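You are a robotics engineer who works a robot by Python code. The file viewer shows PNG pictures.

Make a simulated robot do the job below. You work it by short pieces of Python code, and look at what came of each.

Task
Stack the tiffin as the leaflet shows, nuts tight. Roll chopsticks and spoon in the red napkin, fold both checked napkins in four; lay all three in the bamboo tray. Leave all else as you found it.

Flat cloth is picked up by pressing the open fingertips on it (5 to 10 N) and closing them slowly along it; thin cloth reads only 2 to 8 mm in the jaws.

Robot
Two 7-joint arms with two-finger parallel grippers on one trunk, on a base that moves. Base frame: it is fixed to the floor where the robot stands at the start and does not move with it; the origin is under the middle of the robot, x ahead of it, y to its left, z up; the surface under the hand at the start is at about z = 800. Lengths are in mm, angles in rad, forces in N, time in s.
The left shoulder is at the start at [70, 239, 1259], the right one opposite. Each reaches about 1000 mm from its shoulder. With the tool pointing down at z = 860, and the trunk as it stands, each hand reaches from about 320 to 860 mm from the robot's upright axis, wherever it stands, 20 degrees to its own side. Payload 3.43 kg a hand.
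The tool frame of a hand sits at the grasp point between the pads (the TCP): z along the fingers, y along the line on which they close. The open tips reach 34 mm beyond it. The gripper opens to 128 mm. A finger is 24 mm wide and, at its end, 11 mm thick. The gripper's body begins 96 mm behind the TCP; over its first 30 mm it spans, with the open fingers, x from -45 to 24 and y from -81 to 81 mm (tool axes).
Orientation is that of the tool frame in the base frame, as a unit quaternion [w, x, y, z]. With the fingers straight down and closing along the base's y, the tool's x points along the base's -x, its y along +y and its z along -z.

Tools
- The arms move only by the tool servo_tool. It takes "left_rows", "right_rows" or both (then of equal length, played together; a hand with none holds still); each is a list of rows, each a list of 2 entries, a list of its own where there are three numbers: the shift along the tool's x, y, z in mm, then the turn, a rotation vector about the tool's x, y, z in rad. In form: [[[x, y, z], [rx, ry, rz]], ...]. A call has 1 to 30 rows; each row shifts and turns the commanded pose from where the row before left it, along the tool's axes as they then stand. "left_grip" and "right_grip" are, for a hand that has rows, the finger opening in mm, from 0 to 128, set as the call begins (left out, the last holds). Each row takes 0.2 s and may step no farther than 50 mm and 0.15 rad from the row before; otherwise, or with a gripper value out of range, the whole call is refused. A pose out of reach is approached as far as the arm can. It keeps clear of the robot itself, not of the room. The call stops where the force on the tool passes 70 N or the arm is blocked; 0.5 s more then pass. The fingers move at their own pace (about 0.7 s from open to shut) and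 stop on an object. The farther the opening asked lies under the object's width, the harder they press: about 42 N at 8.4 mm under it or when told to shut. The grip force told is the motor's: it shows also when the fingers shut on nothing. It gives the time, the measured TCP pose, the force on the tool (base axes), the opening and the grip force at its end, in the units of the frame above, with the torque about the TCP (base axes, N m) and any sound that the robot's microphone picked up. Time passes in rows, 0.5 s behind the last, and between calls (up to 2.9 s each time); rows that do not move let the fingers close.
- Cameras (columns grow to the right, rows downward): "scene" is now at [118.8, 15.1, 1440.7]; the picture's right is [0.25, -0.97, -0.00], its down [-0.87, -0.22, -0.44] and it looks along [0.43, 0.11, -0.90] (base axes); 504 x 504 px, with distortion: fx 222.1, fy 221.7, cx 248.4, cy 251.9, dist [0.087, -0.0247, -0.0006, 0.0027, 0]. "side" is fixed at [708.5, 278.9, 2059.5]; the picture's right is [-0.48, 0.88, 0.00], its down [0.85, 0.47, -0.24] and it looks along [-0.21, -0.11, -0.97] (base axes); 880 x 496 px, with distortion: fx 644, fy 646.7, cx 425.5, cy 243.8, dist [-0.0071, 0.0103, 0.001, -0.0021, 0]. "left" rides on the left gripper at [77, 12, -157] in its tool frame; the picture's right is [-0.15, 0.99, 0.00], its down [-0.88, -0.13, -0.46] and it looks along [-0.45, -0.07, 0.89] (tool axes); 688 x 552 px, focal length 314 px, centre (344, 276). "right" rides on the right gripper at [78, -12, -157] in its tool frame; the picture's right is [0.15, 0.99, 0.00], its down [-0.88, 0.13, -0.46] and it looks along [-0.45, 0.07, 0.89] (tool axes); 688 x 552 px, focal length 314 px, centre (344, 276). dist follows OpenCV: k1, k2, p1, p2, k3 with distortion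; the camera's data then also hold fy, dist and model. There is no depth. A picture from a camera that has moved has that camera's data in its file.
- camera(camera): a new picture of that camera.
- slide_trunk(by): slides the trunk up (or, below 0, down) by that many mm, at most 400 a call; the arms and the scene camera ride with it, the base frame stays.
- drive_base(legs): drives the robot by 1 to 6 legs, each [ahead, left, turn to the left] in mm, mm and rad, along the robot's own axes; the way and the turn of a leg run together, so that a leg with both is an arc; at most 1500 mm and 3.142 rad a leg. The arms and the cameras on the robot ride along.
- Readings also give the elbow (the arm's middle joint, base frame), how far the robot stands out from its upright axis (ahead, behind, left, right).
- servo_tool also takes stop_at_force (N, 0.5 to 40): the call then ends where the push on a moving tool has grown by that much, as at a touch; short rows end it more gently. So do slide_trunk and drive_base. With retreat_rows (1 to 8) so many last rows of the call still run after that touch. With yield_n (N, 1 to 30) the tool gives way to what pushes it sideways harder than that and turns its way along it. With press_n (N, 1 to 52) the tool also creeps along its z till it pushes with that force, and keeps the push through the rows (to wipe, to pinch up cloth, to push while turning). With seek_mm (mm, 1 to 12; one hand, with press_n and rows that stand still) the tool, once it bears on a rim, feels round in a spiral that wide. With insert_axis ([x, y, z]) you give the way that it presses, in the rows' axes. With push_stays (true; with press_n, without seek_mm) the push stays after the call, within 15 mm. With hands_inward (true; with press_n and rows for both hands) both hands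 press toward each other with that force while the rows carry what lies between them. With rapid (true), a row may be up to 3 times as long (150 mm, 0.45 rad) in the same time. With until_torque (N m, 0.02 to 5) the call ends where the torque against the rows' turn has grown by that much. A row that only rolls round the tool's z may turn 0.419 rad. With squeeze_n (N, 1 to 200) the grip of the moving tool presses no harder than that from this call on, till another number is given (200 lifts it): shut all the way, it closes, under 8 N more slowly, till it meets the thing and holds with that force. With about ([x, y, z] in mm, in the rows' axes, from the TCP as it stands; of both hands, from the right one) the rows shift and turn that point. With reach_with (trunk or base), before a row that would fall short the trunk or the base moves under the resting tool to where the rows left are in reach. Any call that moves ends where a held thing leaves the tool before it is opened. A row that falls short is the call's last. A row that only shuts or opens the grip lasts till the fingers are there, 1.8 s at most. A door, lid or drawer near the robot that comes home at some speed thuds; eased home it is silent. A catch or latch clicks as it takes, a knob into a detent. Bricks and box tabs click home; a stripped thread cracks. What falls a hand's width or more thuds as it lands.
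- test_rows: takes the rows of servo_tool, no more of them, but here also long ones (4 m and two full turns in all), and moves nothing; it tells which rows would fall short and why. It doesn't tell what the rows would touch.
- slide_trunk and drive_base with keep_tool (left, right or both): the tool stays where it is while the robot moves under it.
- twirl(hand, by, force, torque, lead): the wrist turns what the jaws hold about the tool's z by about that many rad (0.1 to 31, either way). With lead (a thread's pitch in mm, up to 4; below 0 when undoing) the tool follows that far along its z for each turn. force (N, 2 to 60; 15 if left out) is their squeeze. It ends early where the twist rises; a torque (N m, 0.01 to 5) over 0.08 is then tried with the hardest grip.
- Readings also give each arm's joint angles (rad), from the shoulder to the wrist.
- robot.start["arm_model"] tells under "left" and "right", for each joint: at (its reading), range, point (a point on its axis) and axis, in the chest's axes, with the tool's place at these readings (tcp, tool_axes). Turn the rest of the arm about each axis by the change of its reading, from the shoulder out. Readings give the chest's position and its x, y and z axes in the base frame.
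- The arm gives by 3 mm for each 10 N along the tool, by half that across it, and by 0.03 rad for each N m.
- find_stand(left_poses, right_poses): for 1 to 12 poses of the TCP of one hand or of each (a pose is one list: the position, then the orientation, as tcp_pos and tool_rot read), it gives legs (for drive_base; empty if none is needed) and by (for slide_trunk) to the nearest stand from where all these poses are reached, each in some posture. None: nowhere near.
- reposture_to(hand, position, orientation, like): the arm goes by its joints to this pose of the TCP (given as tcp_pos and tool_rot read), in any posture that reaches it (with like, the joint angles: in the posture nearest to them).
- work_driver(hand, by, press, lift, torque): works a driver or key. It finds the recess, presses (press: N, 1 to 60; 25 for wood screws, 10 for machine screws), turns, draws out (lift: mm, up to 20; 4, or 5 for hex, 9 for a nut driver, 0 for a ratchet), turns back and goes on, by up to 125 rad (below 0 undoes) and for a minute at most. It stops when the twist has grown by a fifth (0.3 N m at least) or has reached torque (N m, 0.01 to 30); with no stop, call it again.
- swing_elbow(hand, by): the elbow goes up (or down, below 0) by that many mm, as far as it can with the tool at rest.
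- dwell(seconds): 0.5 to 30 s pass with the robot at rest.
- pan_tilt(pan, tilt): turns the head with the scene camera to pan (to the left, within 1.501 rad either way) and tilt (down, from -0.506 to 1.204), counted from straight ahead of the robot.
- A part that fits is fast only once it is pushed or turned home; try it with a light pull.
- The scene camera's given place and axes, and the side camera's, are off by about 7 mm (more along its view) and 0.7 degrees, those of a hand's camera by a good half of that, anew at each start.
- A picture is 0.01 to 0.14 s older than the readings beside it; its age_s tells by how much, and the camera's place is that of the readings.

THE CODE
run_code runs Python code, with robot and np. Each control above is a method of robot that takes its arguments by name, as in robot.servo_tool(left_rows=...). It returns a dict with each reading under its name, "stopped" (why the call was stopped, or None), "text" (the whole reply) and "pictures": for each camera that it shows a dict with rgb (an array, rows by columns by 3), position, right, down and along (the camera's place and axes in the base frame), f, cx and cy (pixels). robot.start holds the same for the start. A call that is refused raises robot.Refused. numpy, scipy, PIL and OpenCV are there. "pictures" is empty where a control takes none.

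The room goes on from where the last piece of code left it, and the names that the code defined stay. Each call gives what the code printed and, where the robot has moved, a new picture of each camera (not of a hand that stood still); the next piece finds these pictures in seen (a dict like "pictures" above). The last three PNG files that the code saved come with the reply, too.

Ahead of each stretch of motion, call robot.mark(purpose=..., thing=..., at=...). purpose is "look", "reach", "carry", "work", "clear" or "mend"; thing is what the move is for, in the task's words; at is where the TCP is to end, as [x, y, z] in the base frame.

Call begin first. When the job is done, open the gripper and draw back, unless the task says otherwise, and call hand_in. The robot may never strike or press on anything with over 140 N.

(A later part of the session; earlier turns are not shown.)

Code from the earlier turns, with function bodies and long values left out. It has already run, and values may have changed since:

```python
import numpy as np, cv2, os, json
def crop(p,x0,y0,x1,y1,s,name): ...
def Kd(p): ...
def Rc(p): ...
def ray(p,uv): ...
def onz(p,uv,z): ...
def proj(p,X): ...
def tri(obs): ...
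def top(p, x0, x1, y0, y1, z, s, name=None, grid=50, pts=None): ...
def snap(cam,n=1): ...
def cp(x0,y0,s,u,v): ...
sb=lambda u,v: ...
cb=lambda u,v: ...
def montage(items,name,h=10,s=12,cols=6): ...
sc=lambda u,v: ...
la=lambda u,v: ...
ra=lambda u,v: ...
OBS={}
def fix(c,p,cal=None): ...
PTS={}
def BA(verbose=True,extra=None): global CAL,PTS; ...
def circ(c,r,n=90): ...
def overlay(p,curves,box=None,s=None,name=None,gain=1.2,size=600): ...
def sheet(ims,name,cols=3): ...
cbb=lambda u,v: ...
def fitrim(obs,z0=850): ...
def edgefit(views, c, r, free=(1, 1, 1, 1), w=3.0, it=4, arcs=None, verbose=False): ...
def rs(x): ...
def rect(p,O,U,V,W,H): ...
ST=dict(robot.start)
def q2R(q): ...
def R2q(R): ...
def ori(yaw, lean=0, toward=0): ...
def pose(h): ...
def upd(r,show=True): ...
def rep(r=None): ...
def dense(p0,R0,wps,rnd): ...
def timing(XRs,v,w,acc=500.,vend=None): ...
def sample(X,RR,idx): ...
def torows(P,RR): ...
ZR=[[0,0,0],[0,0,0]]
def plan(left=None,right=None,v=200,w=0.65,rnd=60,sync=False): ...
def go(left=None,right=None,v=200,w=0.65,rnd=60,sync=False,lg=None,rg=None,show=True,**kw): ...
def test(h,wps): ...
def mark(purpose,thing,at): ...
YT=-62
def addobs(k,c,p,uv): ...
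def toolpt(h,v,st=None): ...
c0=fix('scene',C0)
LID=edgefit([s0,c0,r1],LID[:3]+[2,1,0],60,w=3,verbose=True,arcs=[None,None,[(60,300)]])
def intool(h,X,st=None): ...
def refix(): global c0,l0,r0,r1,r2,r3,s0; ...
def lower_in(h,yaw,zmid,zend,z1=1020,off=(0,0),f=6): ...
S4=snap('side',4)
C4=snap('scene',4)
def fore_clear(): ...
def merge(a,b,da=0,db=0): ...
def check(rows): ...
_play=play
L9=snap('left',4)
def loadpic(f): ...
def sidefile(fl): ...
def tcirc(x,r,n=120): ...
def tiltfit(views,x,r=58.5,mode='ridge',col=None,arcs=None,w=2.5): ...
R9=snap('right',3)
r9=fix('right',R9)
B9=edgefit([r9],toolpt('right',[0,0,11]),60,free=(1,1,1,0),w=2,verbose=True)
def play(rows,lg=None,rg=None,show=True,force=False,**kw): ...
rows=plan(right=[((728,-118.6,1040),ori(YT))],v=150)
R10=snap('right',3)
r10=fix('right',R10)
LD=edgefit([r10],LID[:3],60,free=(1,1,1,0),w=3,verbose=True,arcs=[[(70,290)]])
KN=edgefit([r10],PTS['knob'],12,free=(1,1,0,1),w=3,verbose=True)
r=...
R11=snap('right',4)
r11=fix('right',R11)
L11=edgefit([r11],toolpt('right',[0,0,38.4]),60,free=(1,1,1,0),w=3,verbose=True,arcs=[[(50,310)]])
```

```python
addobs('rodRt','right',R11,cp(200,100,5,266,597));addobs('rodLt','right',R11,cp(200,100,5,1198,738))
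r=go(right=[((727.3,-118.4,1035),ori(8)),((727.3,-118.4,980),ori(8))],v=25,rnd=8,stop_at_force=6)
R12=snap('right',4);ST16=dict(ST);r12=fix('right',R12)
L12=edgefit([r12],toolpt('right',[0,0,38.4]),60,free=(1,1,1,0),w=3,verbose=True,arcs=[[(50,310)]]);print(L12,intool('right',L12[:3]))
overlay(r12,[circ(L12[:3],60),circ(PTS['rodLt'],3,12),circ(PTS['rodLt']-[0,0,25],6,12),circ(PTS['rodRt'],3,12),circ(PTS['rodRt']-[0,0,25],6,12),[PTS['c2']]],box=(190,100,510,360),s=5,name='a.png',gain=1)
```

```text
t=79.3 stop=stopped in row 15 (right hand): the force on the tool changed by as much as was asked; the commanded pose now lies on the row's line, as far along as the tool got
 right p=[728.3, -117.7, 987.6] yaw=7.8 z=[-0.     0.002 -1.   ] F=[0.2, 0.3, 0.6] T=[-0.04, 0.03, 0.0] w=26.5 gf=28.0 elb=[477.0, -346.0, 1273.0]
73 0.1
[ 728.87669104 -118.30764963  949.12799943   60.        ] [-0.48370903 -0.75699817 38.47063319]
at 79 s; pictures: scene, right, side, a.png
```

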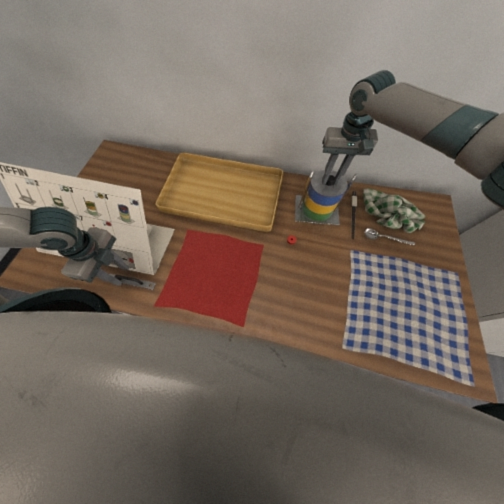

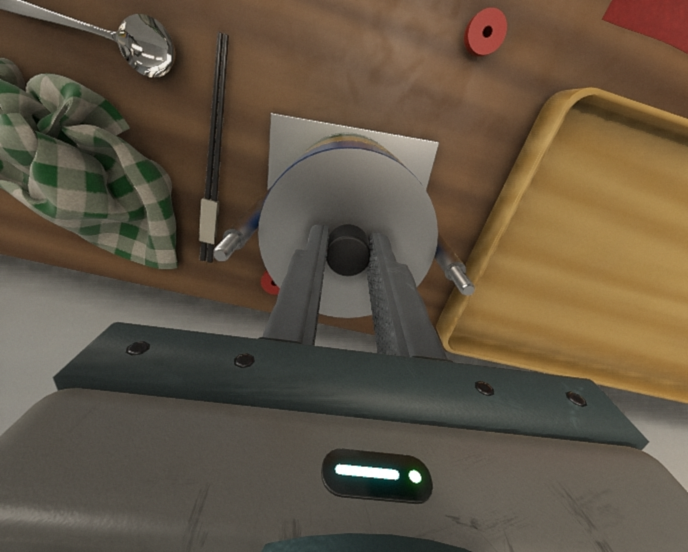

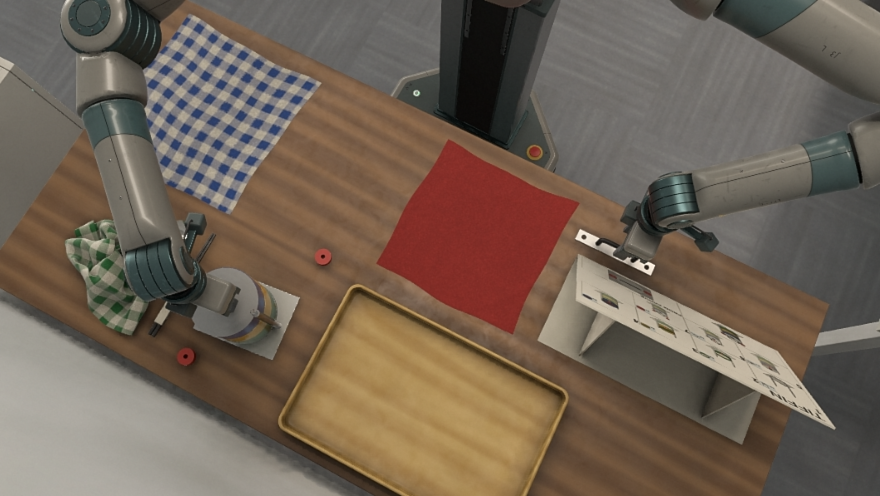

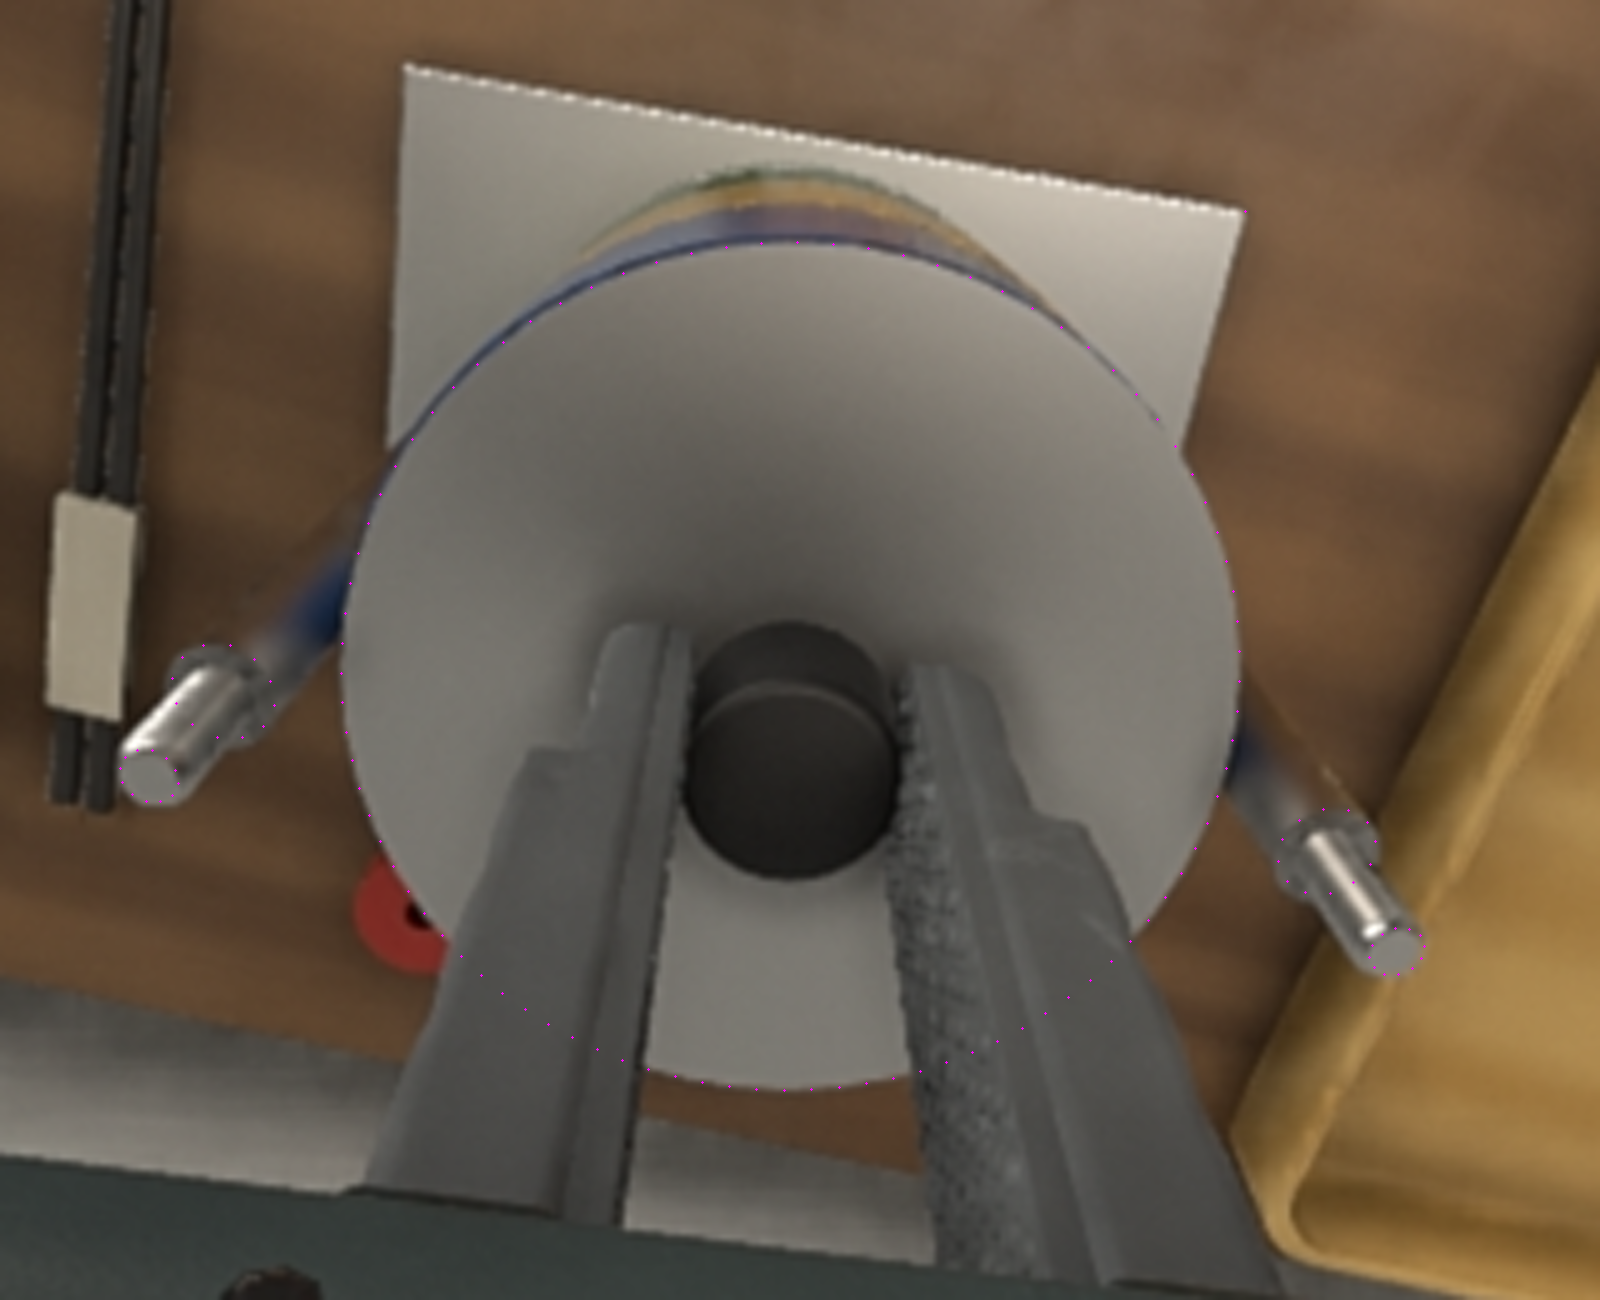

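```python
addobs('rodRt','right',R12,cp(190,100,5,152,777));addobs('rodLt','right',R12,cp(190,100,5,1394,950));addobs('c2','right',R12,cp(190,100,5,1245,213))
crop(L9,290,90,410,320,6,'a.png');crop(S4,565,215,665,290,12,'b.png');crop(C4,80,252,150,288,16,'c.png')
```

```text
at 79 s; pictures: a.png, b.png, c.png
```

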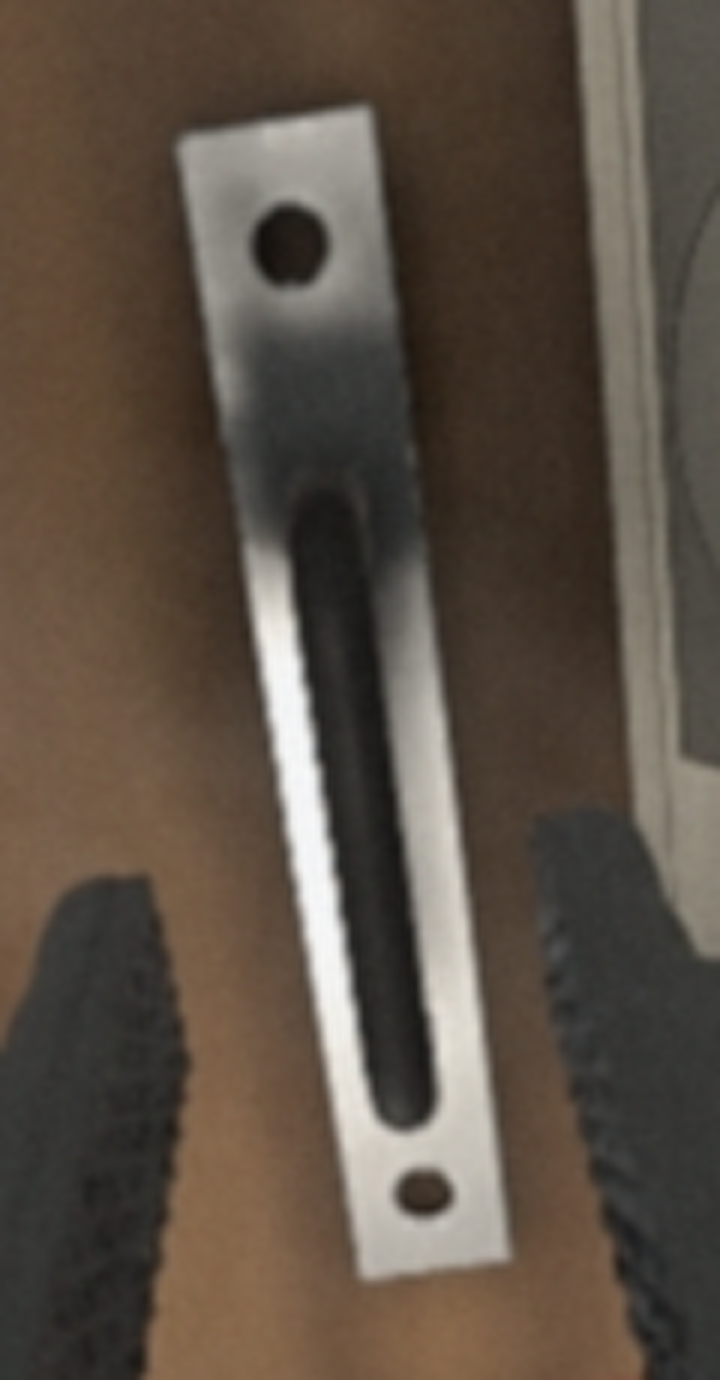

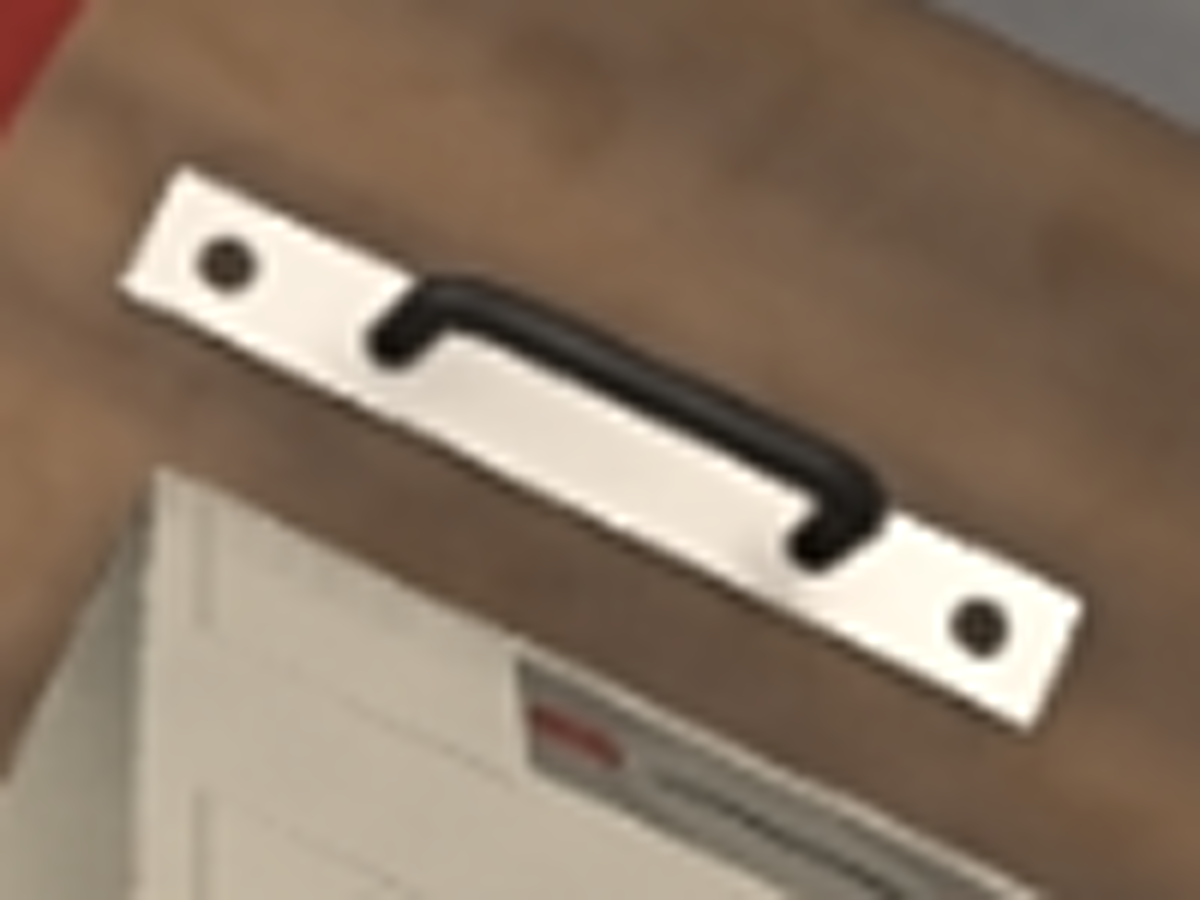

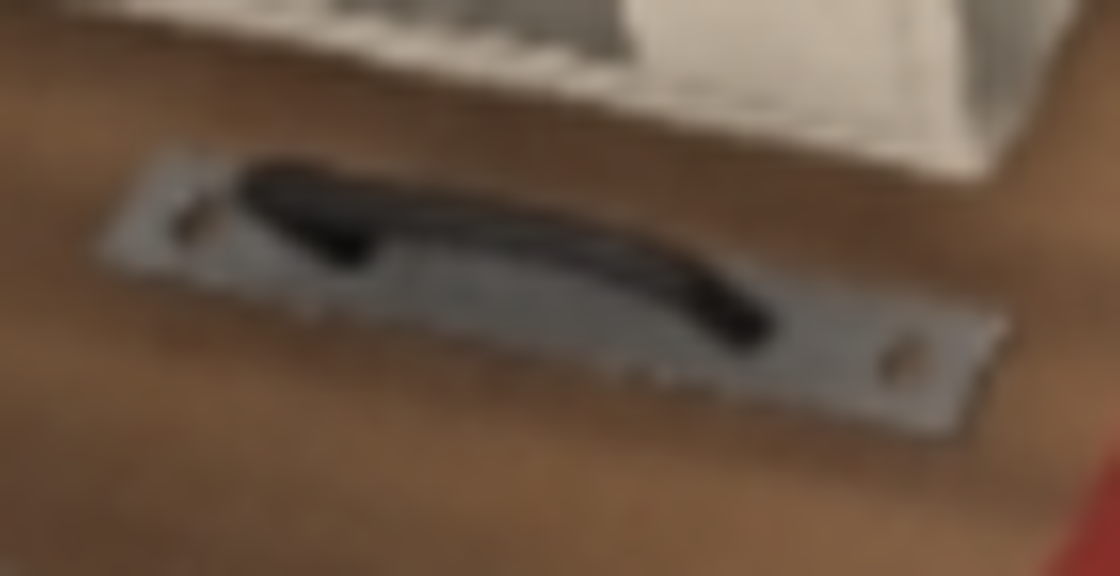

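```python
a_=lambda u,v:cp(290,90,6,u,v);b_=lambda u,v:cp(565,215,12,u,v)
addobs('hole1','left',L9,a_(423,1192));OBS['hole2']=[('left',L9,a_(291,244)),('side',S4,b_(979,628))]
BA(verbose=['hole1','hole2','rodLt','rodRt','nut1','nut2','c2']);refix();l9=fix('left',L9);s4=fix('side',S4)
h1,h2=PTS['hole1'],PTS['hole2'];d=h2-h1;print(np.linalg.norm(d),np.degrees(np.arctan2(d[1],d[0])),(h1+h2)/2)
d=PTS['rodLt']-PTS['rodRt'];print(np.linalg.norm(d),np.degrees(np.arctan2(d[1],d[0])),(PTS['rodLt']+PTS['rodRt'])/2)
for z in(825,830,835,840):print(z,onz(s4,b_(655,385),z))
print(np.linalg.norm(onz(l9,a_(251,244),803)-onz(l9,a_(331,244),803)),np.linalg.norm(onz(l9,a_(178,137),803)-onz(l9,a_(372,103),803)),np.linalg.norm(onz(l9,a_(325,800),835)-onz(l9,a_(398,790),835)))
```

```text
side [-1.8  1.9  3.7] [ 0.28 -0.29  0.1 ]
scene [ 1.5 -1.4  6.4] [-0.17  0.44  0.12]
left [-2.3  0.4 -2.5] [-0.14 -0.05  0.09]
right [-3.1  1.3 -1.8] [-0.27  0.05 -0.26]
nut1 [560.9 -44.2 814.2] si[ 0.2 -0.1] le[ 0.2 -0. ] ri[ 0.1 -0.2] sc[-0.1  0.1] ri[0.2 0.7] ri[-0.2  0.1]
nut2 [ 853.5 -173.4  813.8] si[0.1 0.1] le[-0.   0.1] sc[0.3 0.3]
c2 [652.4 -44.  802.2] si[-0.2  0. ] le[-0.1  0. ] ri[-0.1 -0.1] sc[-0.2 -0.1] ri[0.2 0.3] ri[0.1 0.1] le[-0.  -0.8] ri[-0.2 -0.4]
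hole1 [273.3 392.7 804.1] si[0.1 0.1] sc[ 0.2 -0.1] le[-0.2  0.1]
rodRt [ 736.4 -186.3  996.5] sc[ 0.2 -0.1] si[0.2 0.2] ri[-0.  -0.4] ri[-0.4  0.2]
rodLt [718.5 -52.  995.7] sc[ 0.1 -0.1] ri[-0.2  0. ] si[-0.3  0. ] ri[ 0.1 -0.2] le[-0.7 -1.7] ri[-0.4  0.3] ri[ 0.1 -0. ]
hole2 [269.6 528.  804.6] le[-0.  0.] si[0. 0.]
135.3180247085509 91.57253665619649 [271.46205381 460.36298754 804.36401967]
135.4924149569437 97.59752680123691 [ 727.46660608 -119.11211987  996.06605183]
825 [265.22138452 460.66015905 825.        ]
830 [267.02952602 459.91702551 830.        ]
835 [268.83766751 459.17389197 835.        ]
840 [270.64580901 458.43075842 840.        ]
9.88817980347729 23.666078126433597 9.066612169110865
at 79 s; pictures: none, as the robot has not moved
```

```python
C5=snap('scene',4);c5=fix('scene',C5)
crop(C5,400,150,504,330,6,'a.png');crop(C5,0,100,200,220,6,'b.png')
print('table far edge',[np.round(onz(s4,uv,799)) for uv in[(0,287),(100,345),(200,400),(280,445)]])
print([np.round(onz(fix('right',R11),uv,799)) for uv in[(0,226),(200,271),(270,286)]])
print('near edge',[np.round(onz(s4,uv,799)) for uv in[(200,8),(380,92),(560,176),(828,304)]])
print(np.round(onz(c0,cbb(1014,340),0)),np.round(onz(c0,cbb(947,392),0)))
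```

```text
table far edge [array([ 919., -576.,  799.]), array([ 917., -335.,  799.]), array([ 910., -108.,  799.]), array([906.,  68., 799.])]
[array([ 923., -553.,  799.]), array([ 913., -286.,  799.]), array([ 908., -183.,  799.])]
near edge [array([ 207., -577.,  799.]), array([ 193., -125.,  799.]), array([178., 295., 799.]), array([163., 873., 799.])]
[ 1651. -1568.     0.] [ 1499. -1434.     0.]
at 79 s; pictures: a.png, b.png
```

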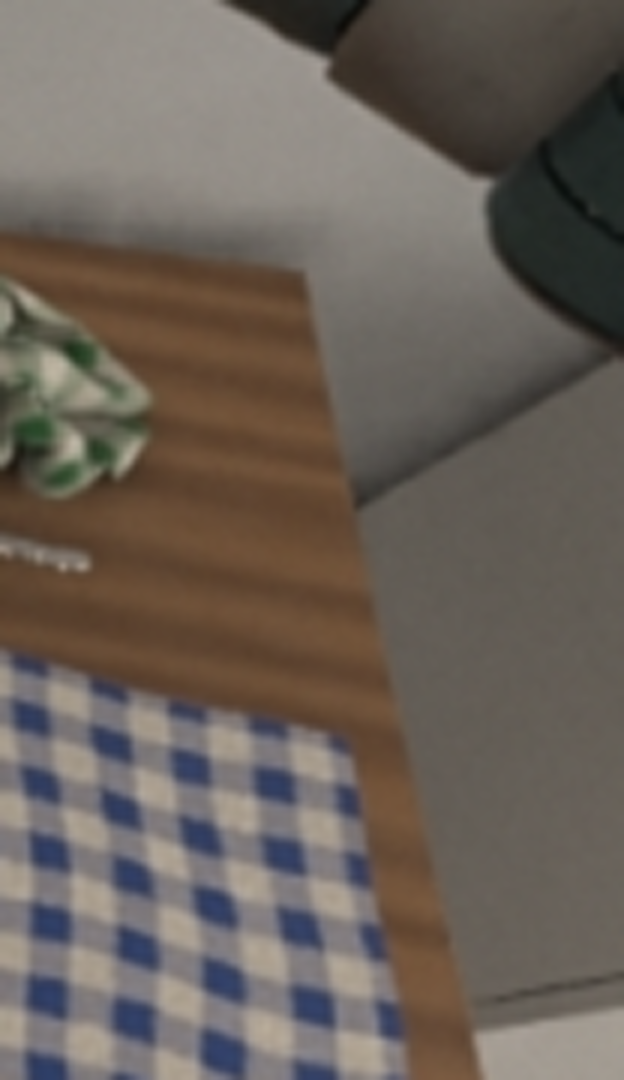

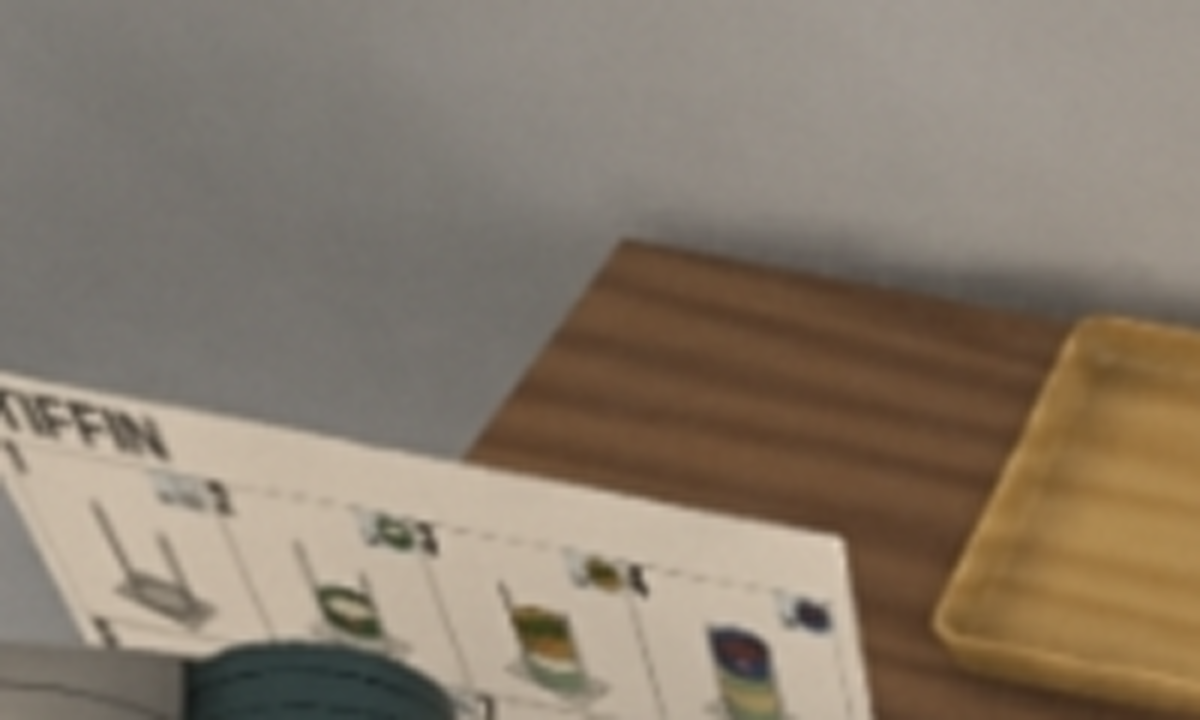

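```python
mark('clear','lid',(728,-118,1045))
N1=PTS['nut1'].copy()
b=plan(right=[((728,-117.7,1060),ori(8)),((600,-70,1040),None),((N1[0],N1[1],885),ori(97.6))],v=200,w=.7,rnd=[25,70]);b['right']=[ZR]+b['right']
r=play(b,rg=52)
mark('reach','handle bar',(271.5,460.4,856))
r=go(left=[((271.5,460.4,880),ori(-88.4)),((271.5,460.4,856),ori(-88.4))],v=90,rnd=8)
R13=snap('right',4);L10=snap('left',4);ST17=dict(ST);r13=fix('right',R13);l10=fix('left',L10)
NN=edgefit([r13],N1,15,free=(1,1,0,1),w=3,verbose=True);print(NN)
sheet([overlay(r13,[circ(NN[:3],NN[3],40),circ(NN[:3],3.5,12)],size=600),overlay(l10,[circ(PTS['hole1'],5,16),circ(PTS['hole2'],5,16)],box=(270,80,430,340),size=900)],'a.png',2)
```

```text
t=83.9 stop=None
 right p=[559.8, -45.1, 885.8] yaw=97.4 z=[ 0.003 -0.003 -1.   ] F=[0.6, -0.2, 0.4] T=[0.05, 0.1, 0.01] w=51.5 gf=0.1 elb=[460.0, -355.0, 1223.0]
t=85.3 stop=None
 left p=[271.5, 459.7, 856.2] yaw=-88.5 z=[ 0.001  0.001 -1.   ] F=[0.0, 0.0, 0.6] T=[-0.01, 0.02, 0.0] w=40.0 gf=0.0 elb=[125.0, 664.0, 1321.0]
117 0.15
[561.33322607 -42.92457679 814.15469975  16.07901464]
at 85 s; pictures: scene, right, left, side, a.png
```

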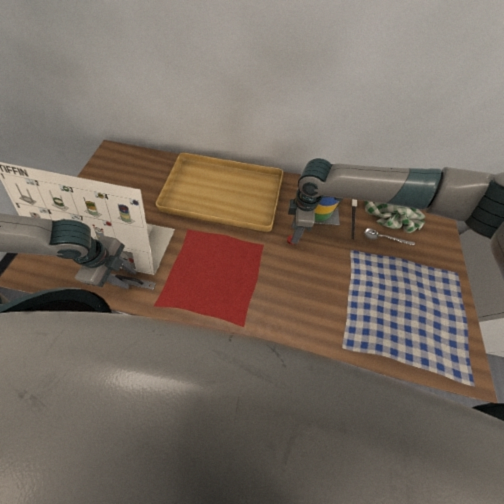

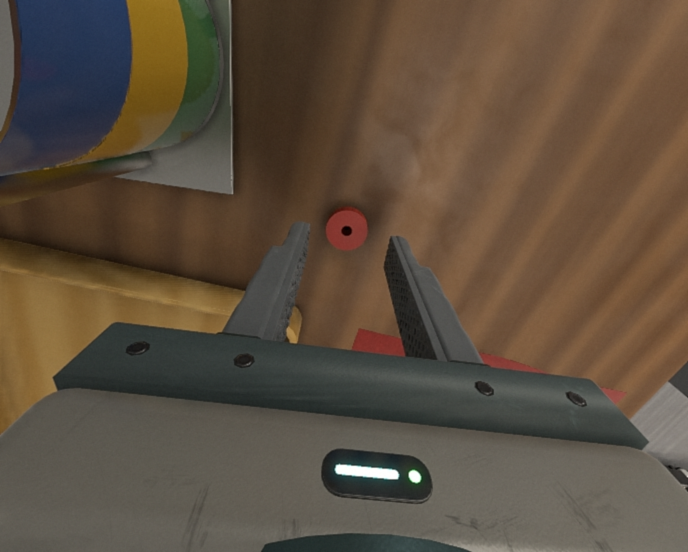

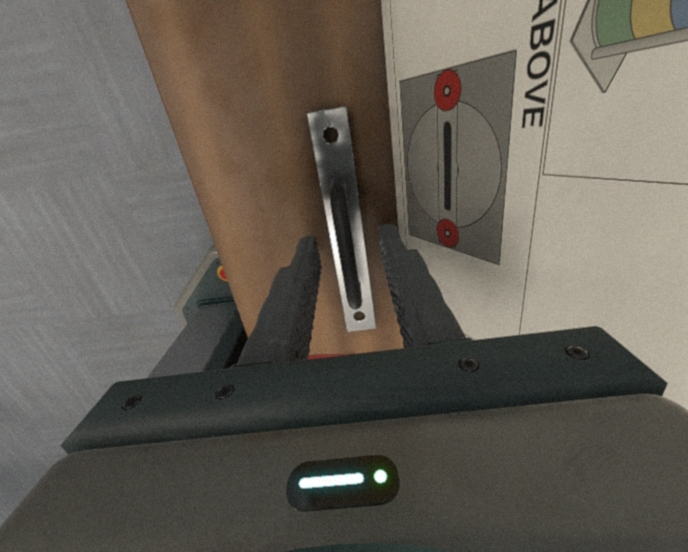

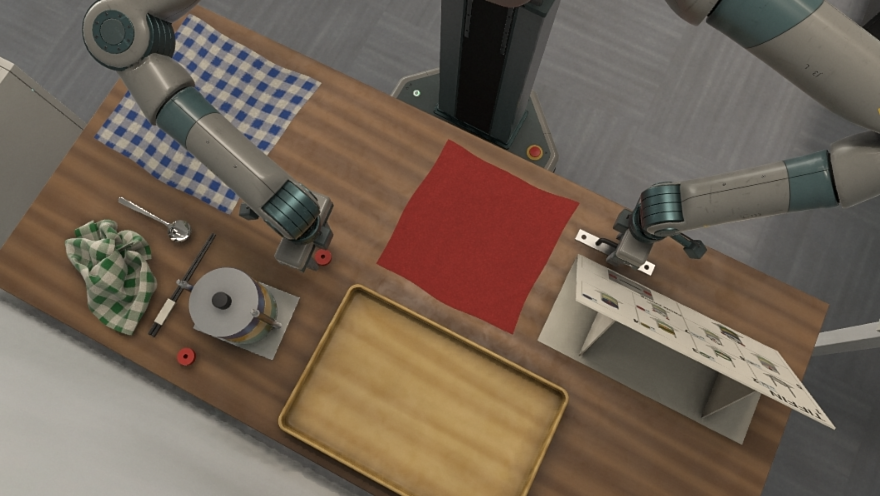

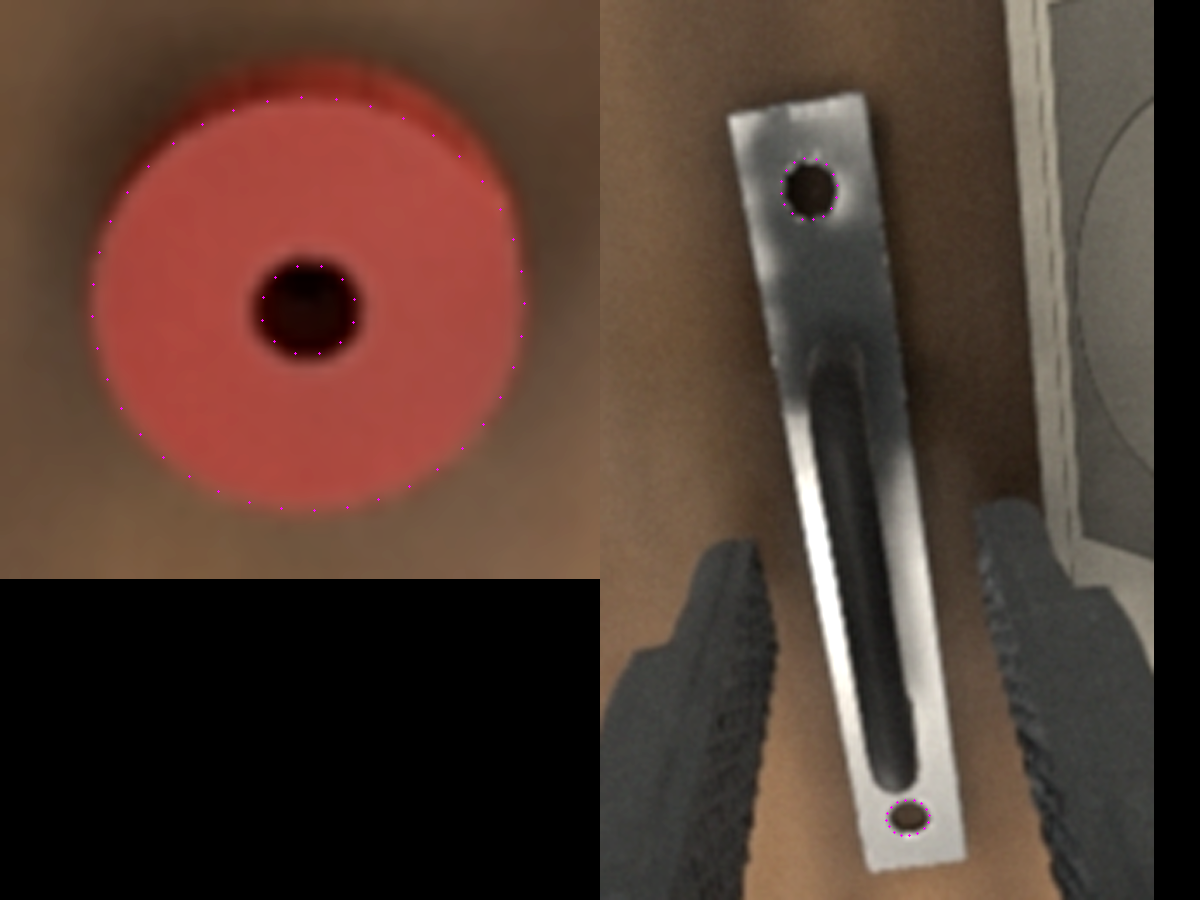

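```python
addobs('nut1','right',R13,proj(r13,NN[:3]))
BA(verbose=['nut1','rodLt','rodRt','hole1','hole2']);refix();r13=fix('right',R13)
N1=onz(r13,OBS['nut1'][-1][2],PTS['nut1'][2]);print(N1)
mark('reach','nut',(N1[0],N1[1],836.5))
r=go(right=[((N1[0],N1[1],860),ori(97.6)),((N1[0],N1[1],836.5),ori(97.6))],v=80,rnd=8)
if not r['stopped'] and abs(r['right_ft_force'][2])<4:
    r=play({'right':[ZR],'left':[ZR]},rg=15,lg=0,squeeze_n=35)
R14=snap('right',4);L11=snap('left',4);ST18=dict(ST);r14=fix('right',R14);l11=fix('left',L11)
NN=edgefit([r14],N1,16,free=(1,1,0,1),w=3,verbose=True);print(NN,intool('right',NN[:3]))
sheet([overlay(r14,[circ(NN[:3],NN[3],40),circ(NN[:3],4.2,12)],size=600),overlay(l11,[circ(PTS['hole1'],5,16),circ(PTS['hole2'],5,16)],box=(270,80,430,340),size=900)],'a.png',2)
```

```text
side [-1.7  1.7  3.7] [ 0.26 -0.29  0.1 ]
scene [ 1.4 -1.4  6.4] [-0.16  0.44  0.13]
left [-2.3  0.4 -2.7] [-0.15 -0.02  0.08]
right [-3.   1.2 -2. ] [-0.28  0.06 -0.24]
nut1 [561.  -43.8 814.5] si[0.2 0. ] le[0.3 0.1] ri[ 0.2 -0.1] sc[-0.1  0. ] ri[0.5 0.7] ri[-0.2 -0.1] ri[ 0.6 -0.7]
hole1 [273.4 392.9 804.3] si[0.1 0.1] sc[ 0.2 -0.1] le[-0.2  0.1]
rodRt [ 736.4 -186.2  996.4] sc[ 0.2 -0. ] si[0.2 0.1] ri[-0.  -0.3] ri[-0.3  0.3]
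rodLt [718.5 -51.8 995.8] sc[ 0.1 -0.1] ri[-0.3  0. ] si[-0.3  0. ] ri[-0.1 -0.3] le[-0.6 -1.8] ri[-0.4  0.4] ri[0.1 0.1]
hole2 [269.7 528.1 804.9] le[ 0. -0.] si[-0. -0.]
[561.29130928 -43.13478139 814.47505923]
t=86.8 stop=None
 right p=[561.3, -42.8, 836.3] yaw=97.9 z=[-0.004  0.001 -1.   ] F=[0.6, -0.3, 0.5] T=[0.06, 0.1, 0.01] w=51.5 gf=0.1 elb=[451.0, -343.0, 1193.0]
t=87.9 stop=None
 left p=[271.6, 460.6, 856.0] yaw=-88.5 z=[-0.003 -0.    -1.   ] F=[-0.2, -1.1, 0.6] T=[0.24, -0.03, 0.01] w=9.0 gf=23.8 elb=[125.0, 664.0, 1322.0]
 right p=[561.6, -42.6, 836.2] yaw=97.9 z=[-0.006 -0.    -1.   ] F=[0.2, -0.3, 0.3] T=[0.05, 0.02, 0.0] w=30.8 gf=31.4 elb=[452.0, -342.0, 1193.0]
92 0.14
[562.75562962 -42.38897019 814.47505923  15.98837163] [-0.04247655 -1.29621208 21.71799012]
at 88 s; pictures: scene, right, left, side, a.png
```

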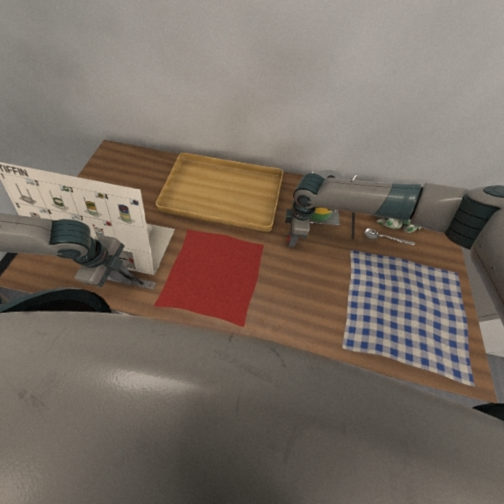

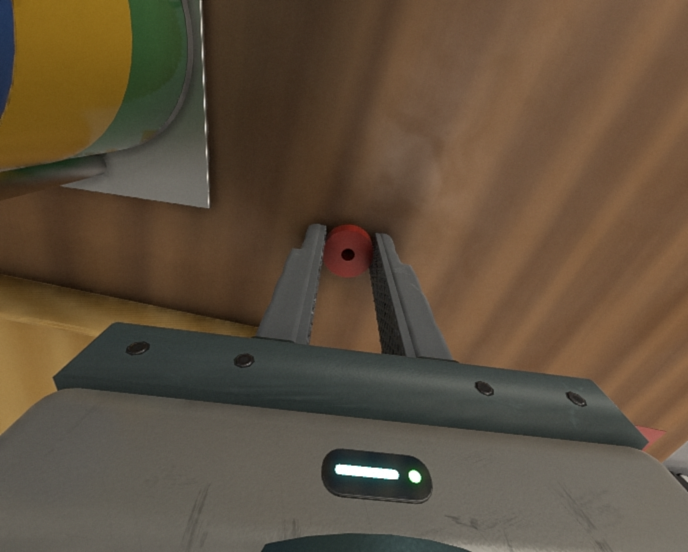

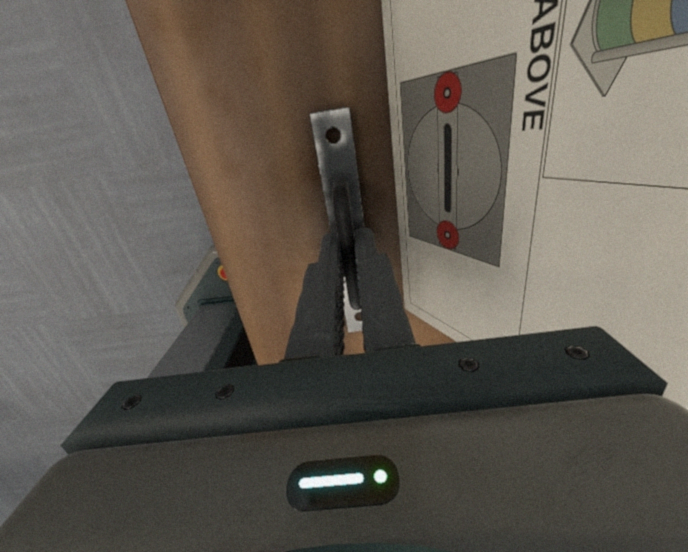

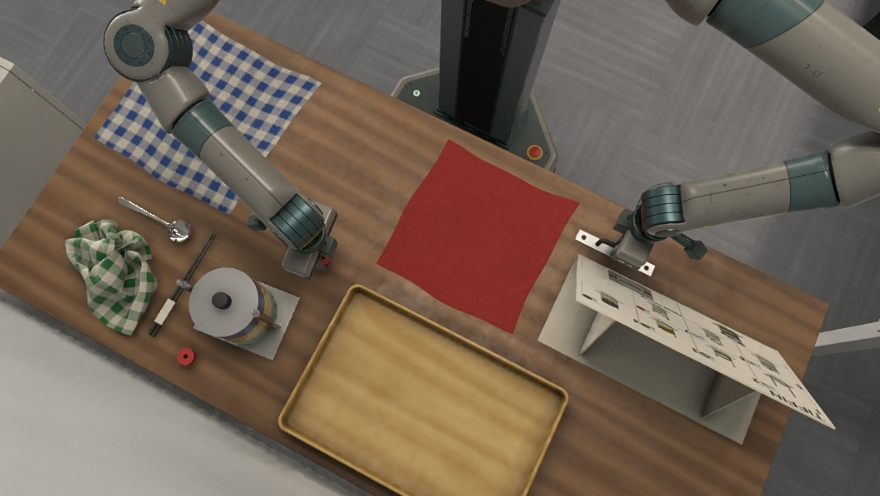

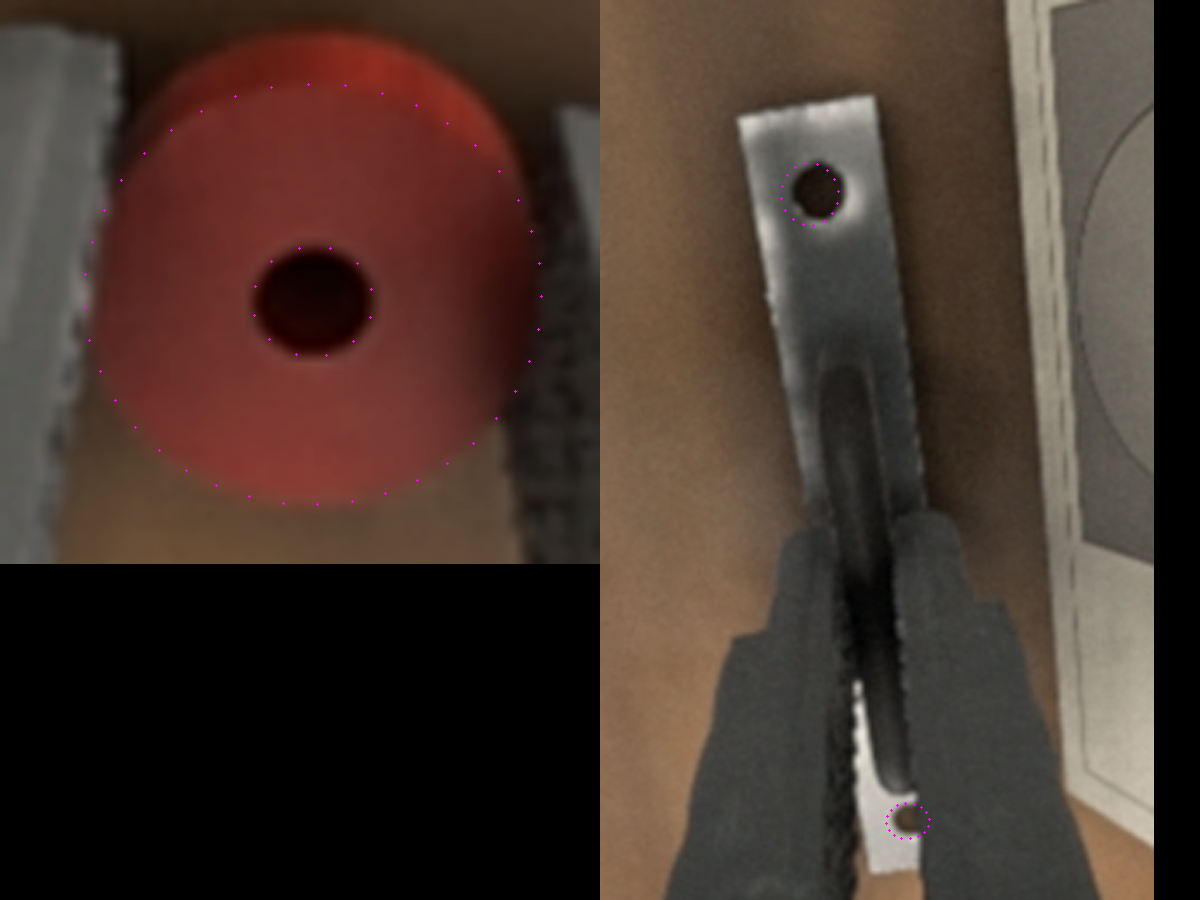

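```python
mid=(PTS['rodLt']+PTS['rodRt'])/2;print(mid)
mark('carry','handle bar',(mid[0],mid[1],1027))
a=plan(left=[((272,458,905),None),((355,265,935),None),((590,10,1062),None),((mid[0],mid[1],1063),ori(-82.4))],v=200,rnd=[25,100,100])
b=plan(right=[((560,-50,900),None),((560,-250,1000),None),((600,-380,1040),ori(110))],v=220,rnd=[40,100])
r=play(merge(a,b))
L12=snap('left',5);R15=snap('right',3);S7=snap('side',4);C6=snap('scene',4);ST19=dict(ST);l12=fix('left',L12);r15=fix('right',R15);s7=fix('side',S7)
crop(L12,280,80,420,350,5,'a.png');crop(S7,140,240,300,350,7,'b.png')
print(proj(l12,PTS['rodLt']),proj(l12,PTS['rodRt']))
```

```text
[ 727.40855892 -119.04522495  996.09808926]
t=94.8 stop=None
 left p=[729.4, -122.0, 1064.1] yaw=-82.3 z=[ 0.004  0.005 -1.   ] F=[-0.1, 0.1, -1.1] T=[-0.02, 0.0, 0.02] w=9.0 gf=29.6 elb=[479.0, 113.0, 1331.0]
 right p=[599.5, -380.9, 1039.1] yaw=109.8 z=[-0.     0.003 -1.   ] F=[-0.2, -0.3, 0.3] T=[0.06, -0.05, -0.01] w=30.8 gf=32.2 elb=[330.0, -581.0, 1344.0]
[328.21276592 128.84432935] [355.12877633 303.34472579]
at 95 s; pictures: scene, right, left, side, a.png, b.png
```

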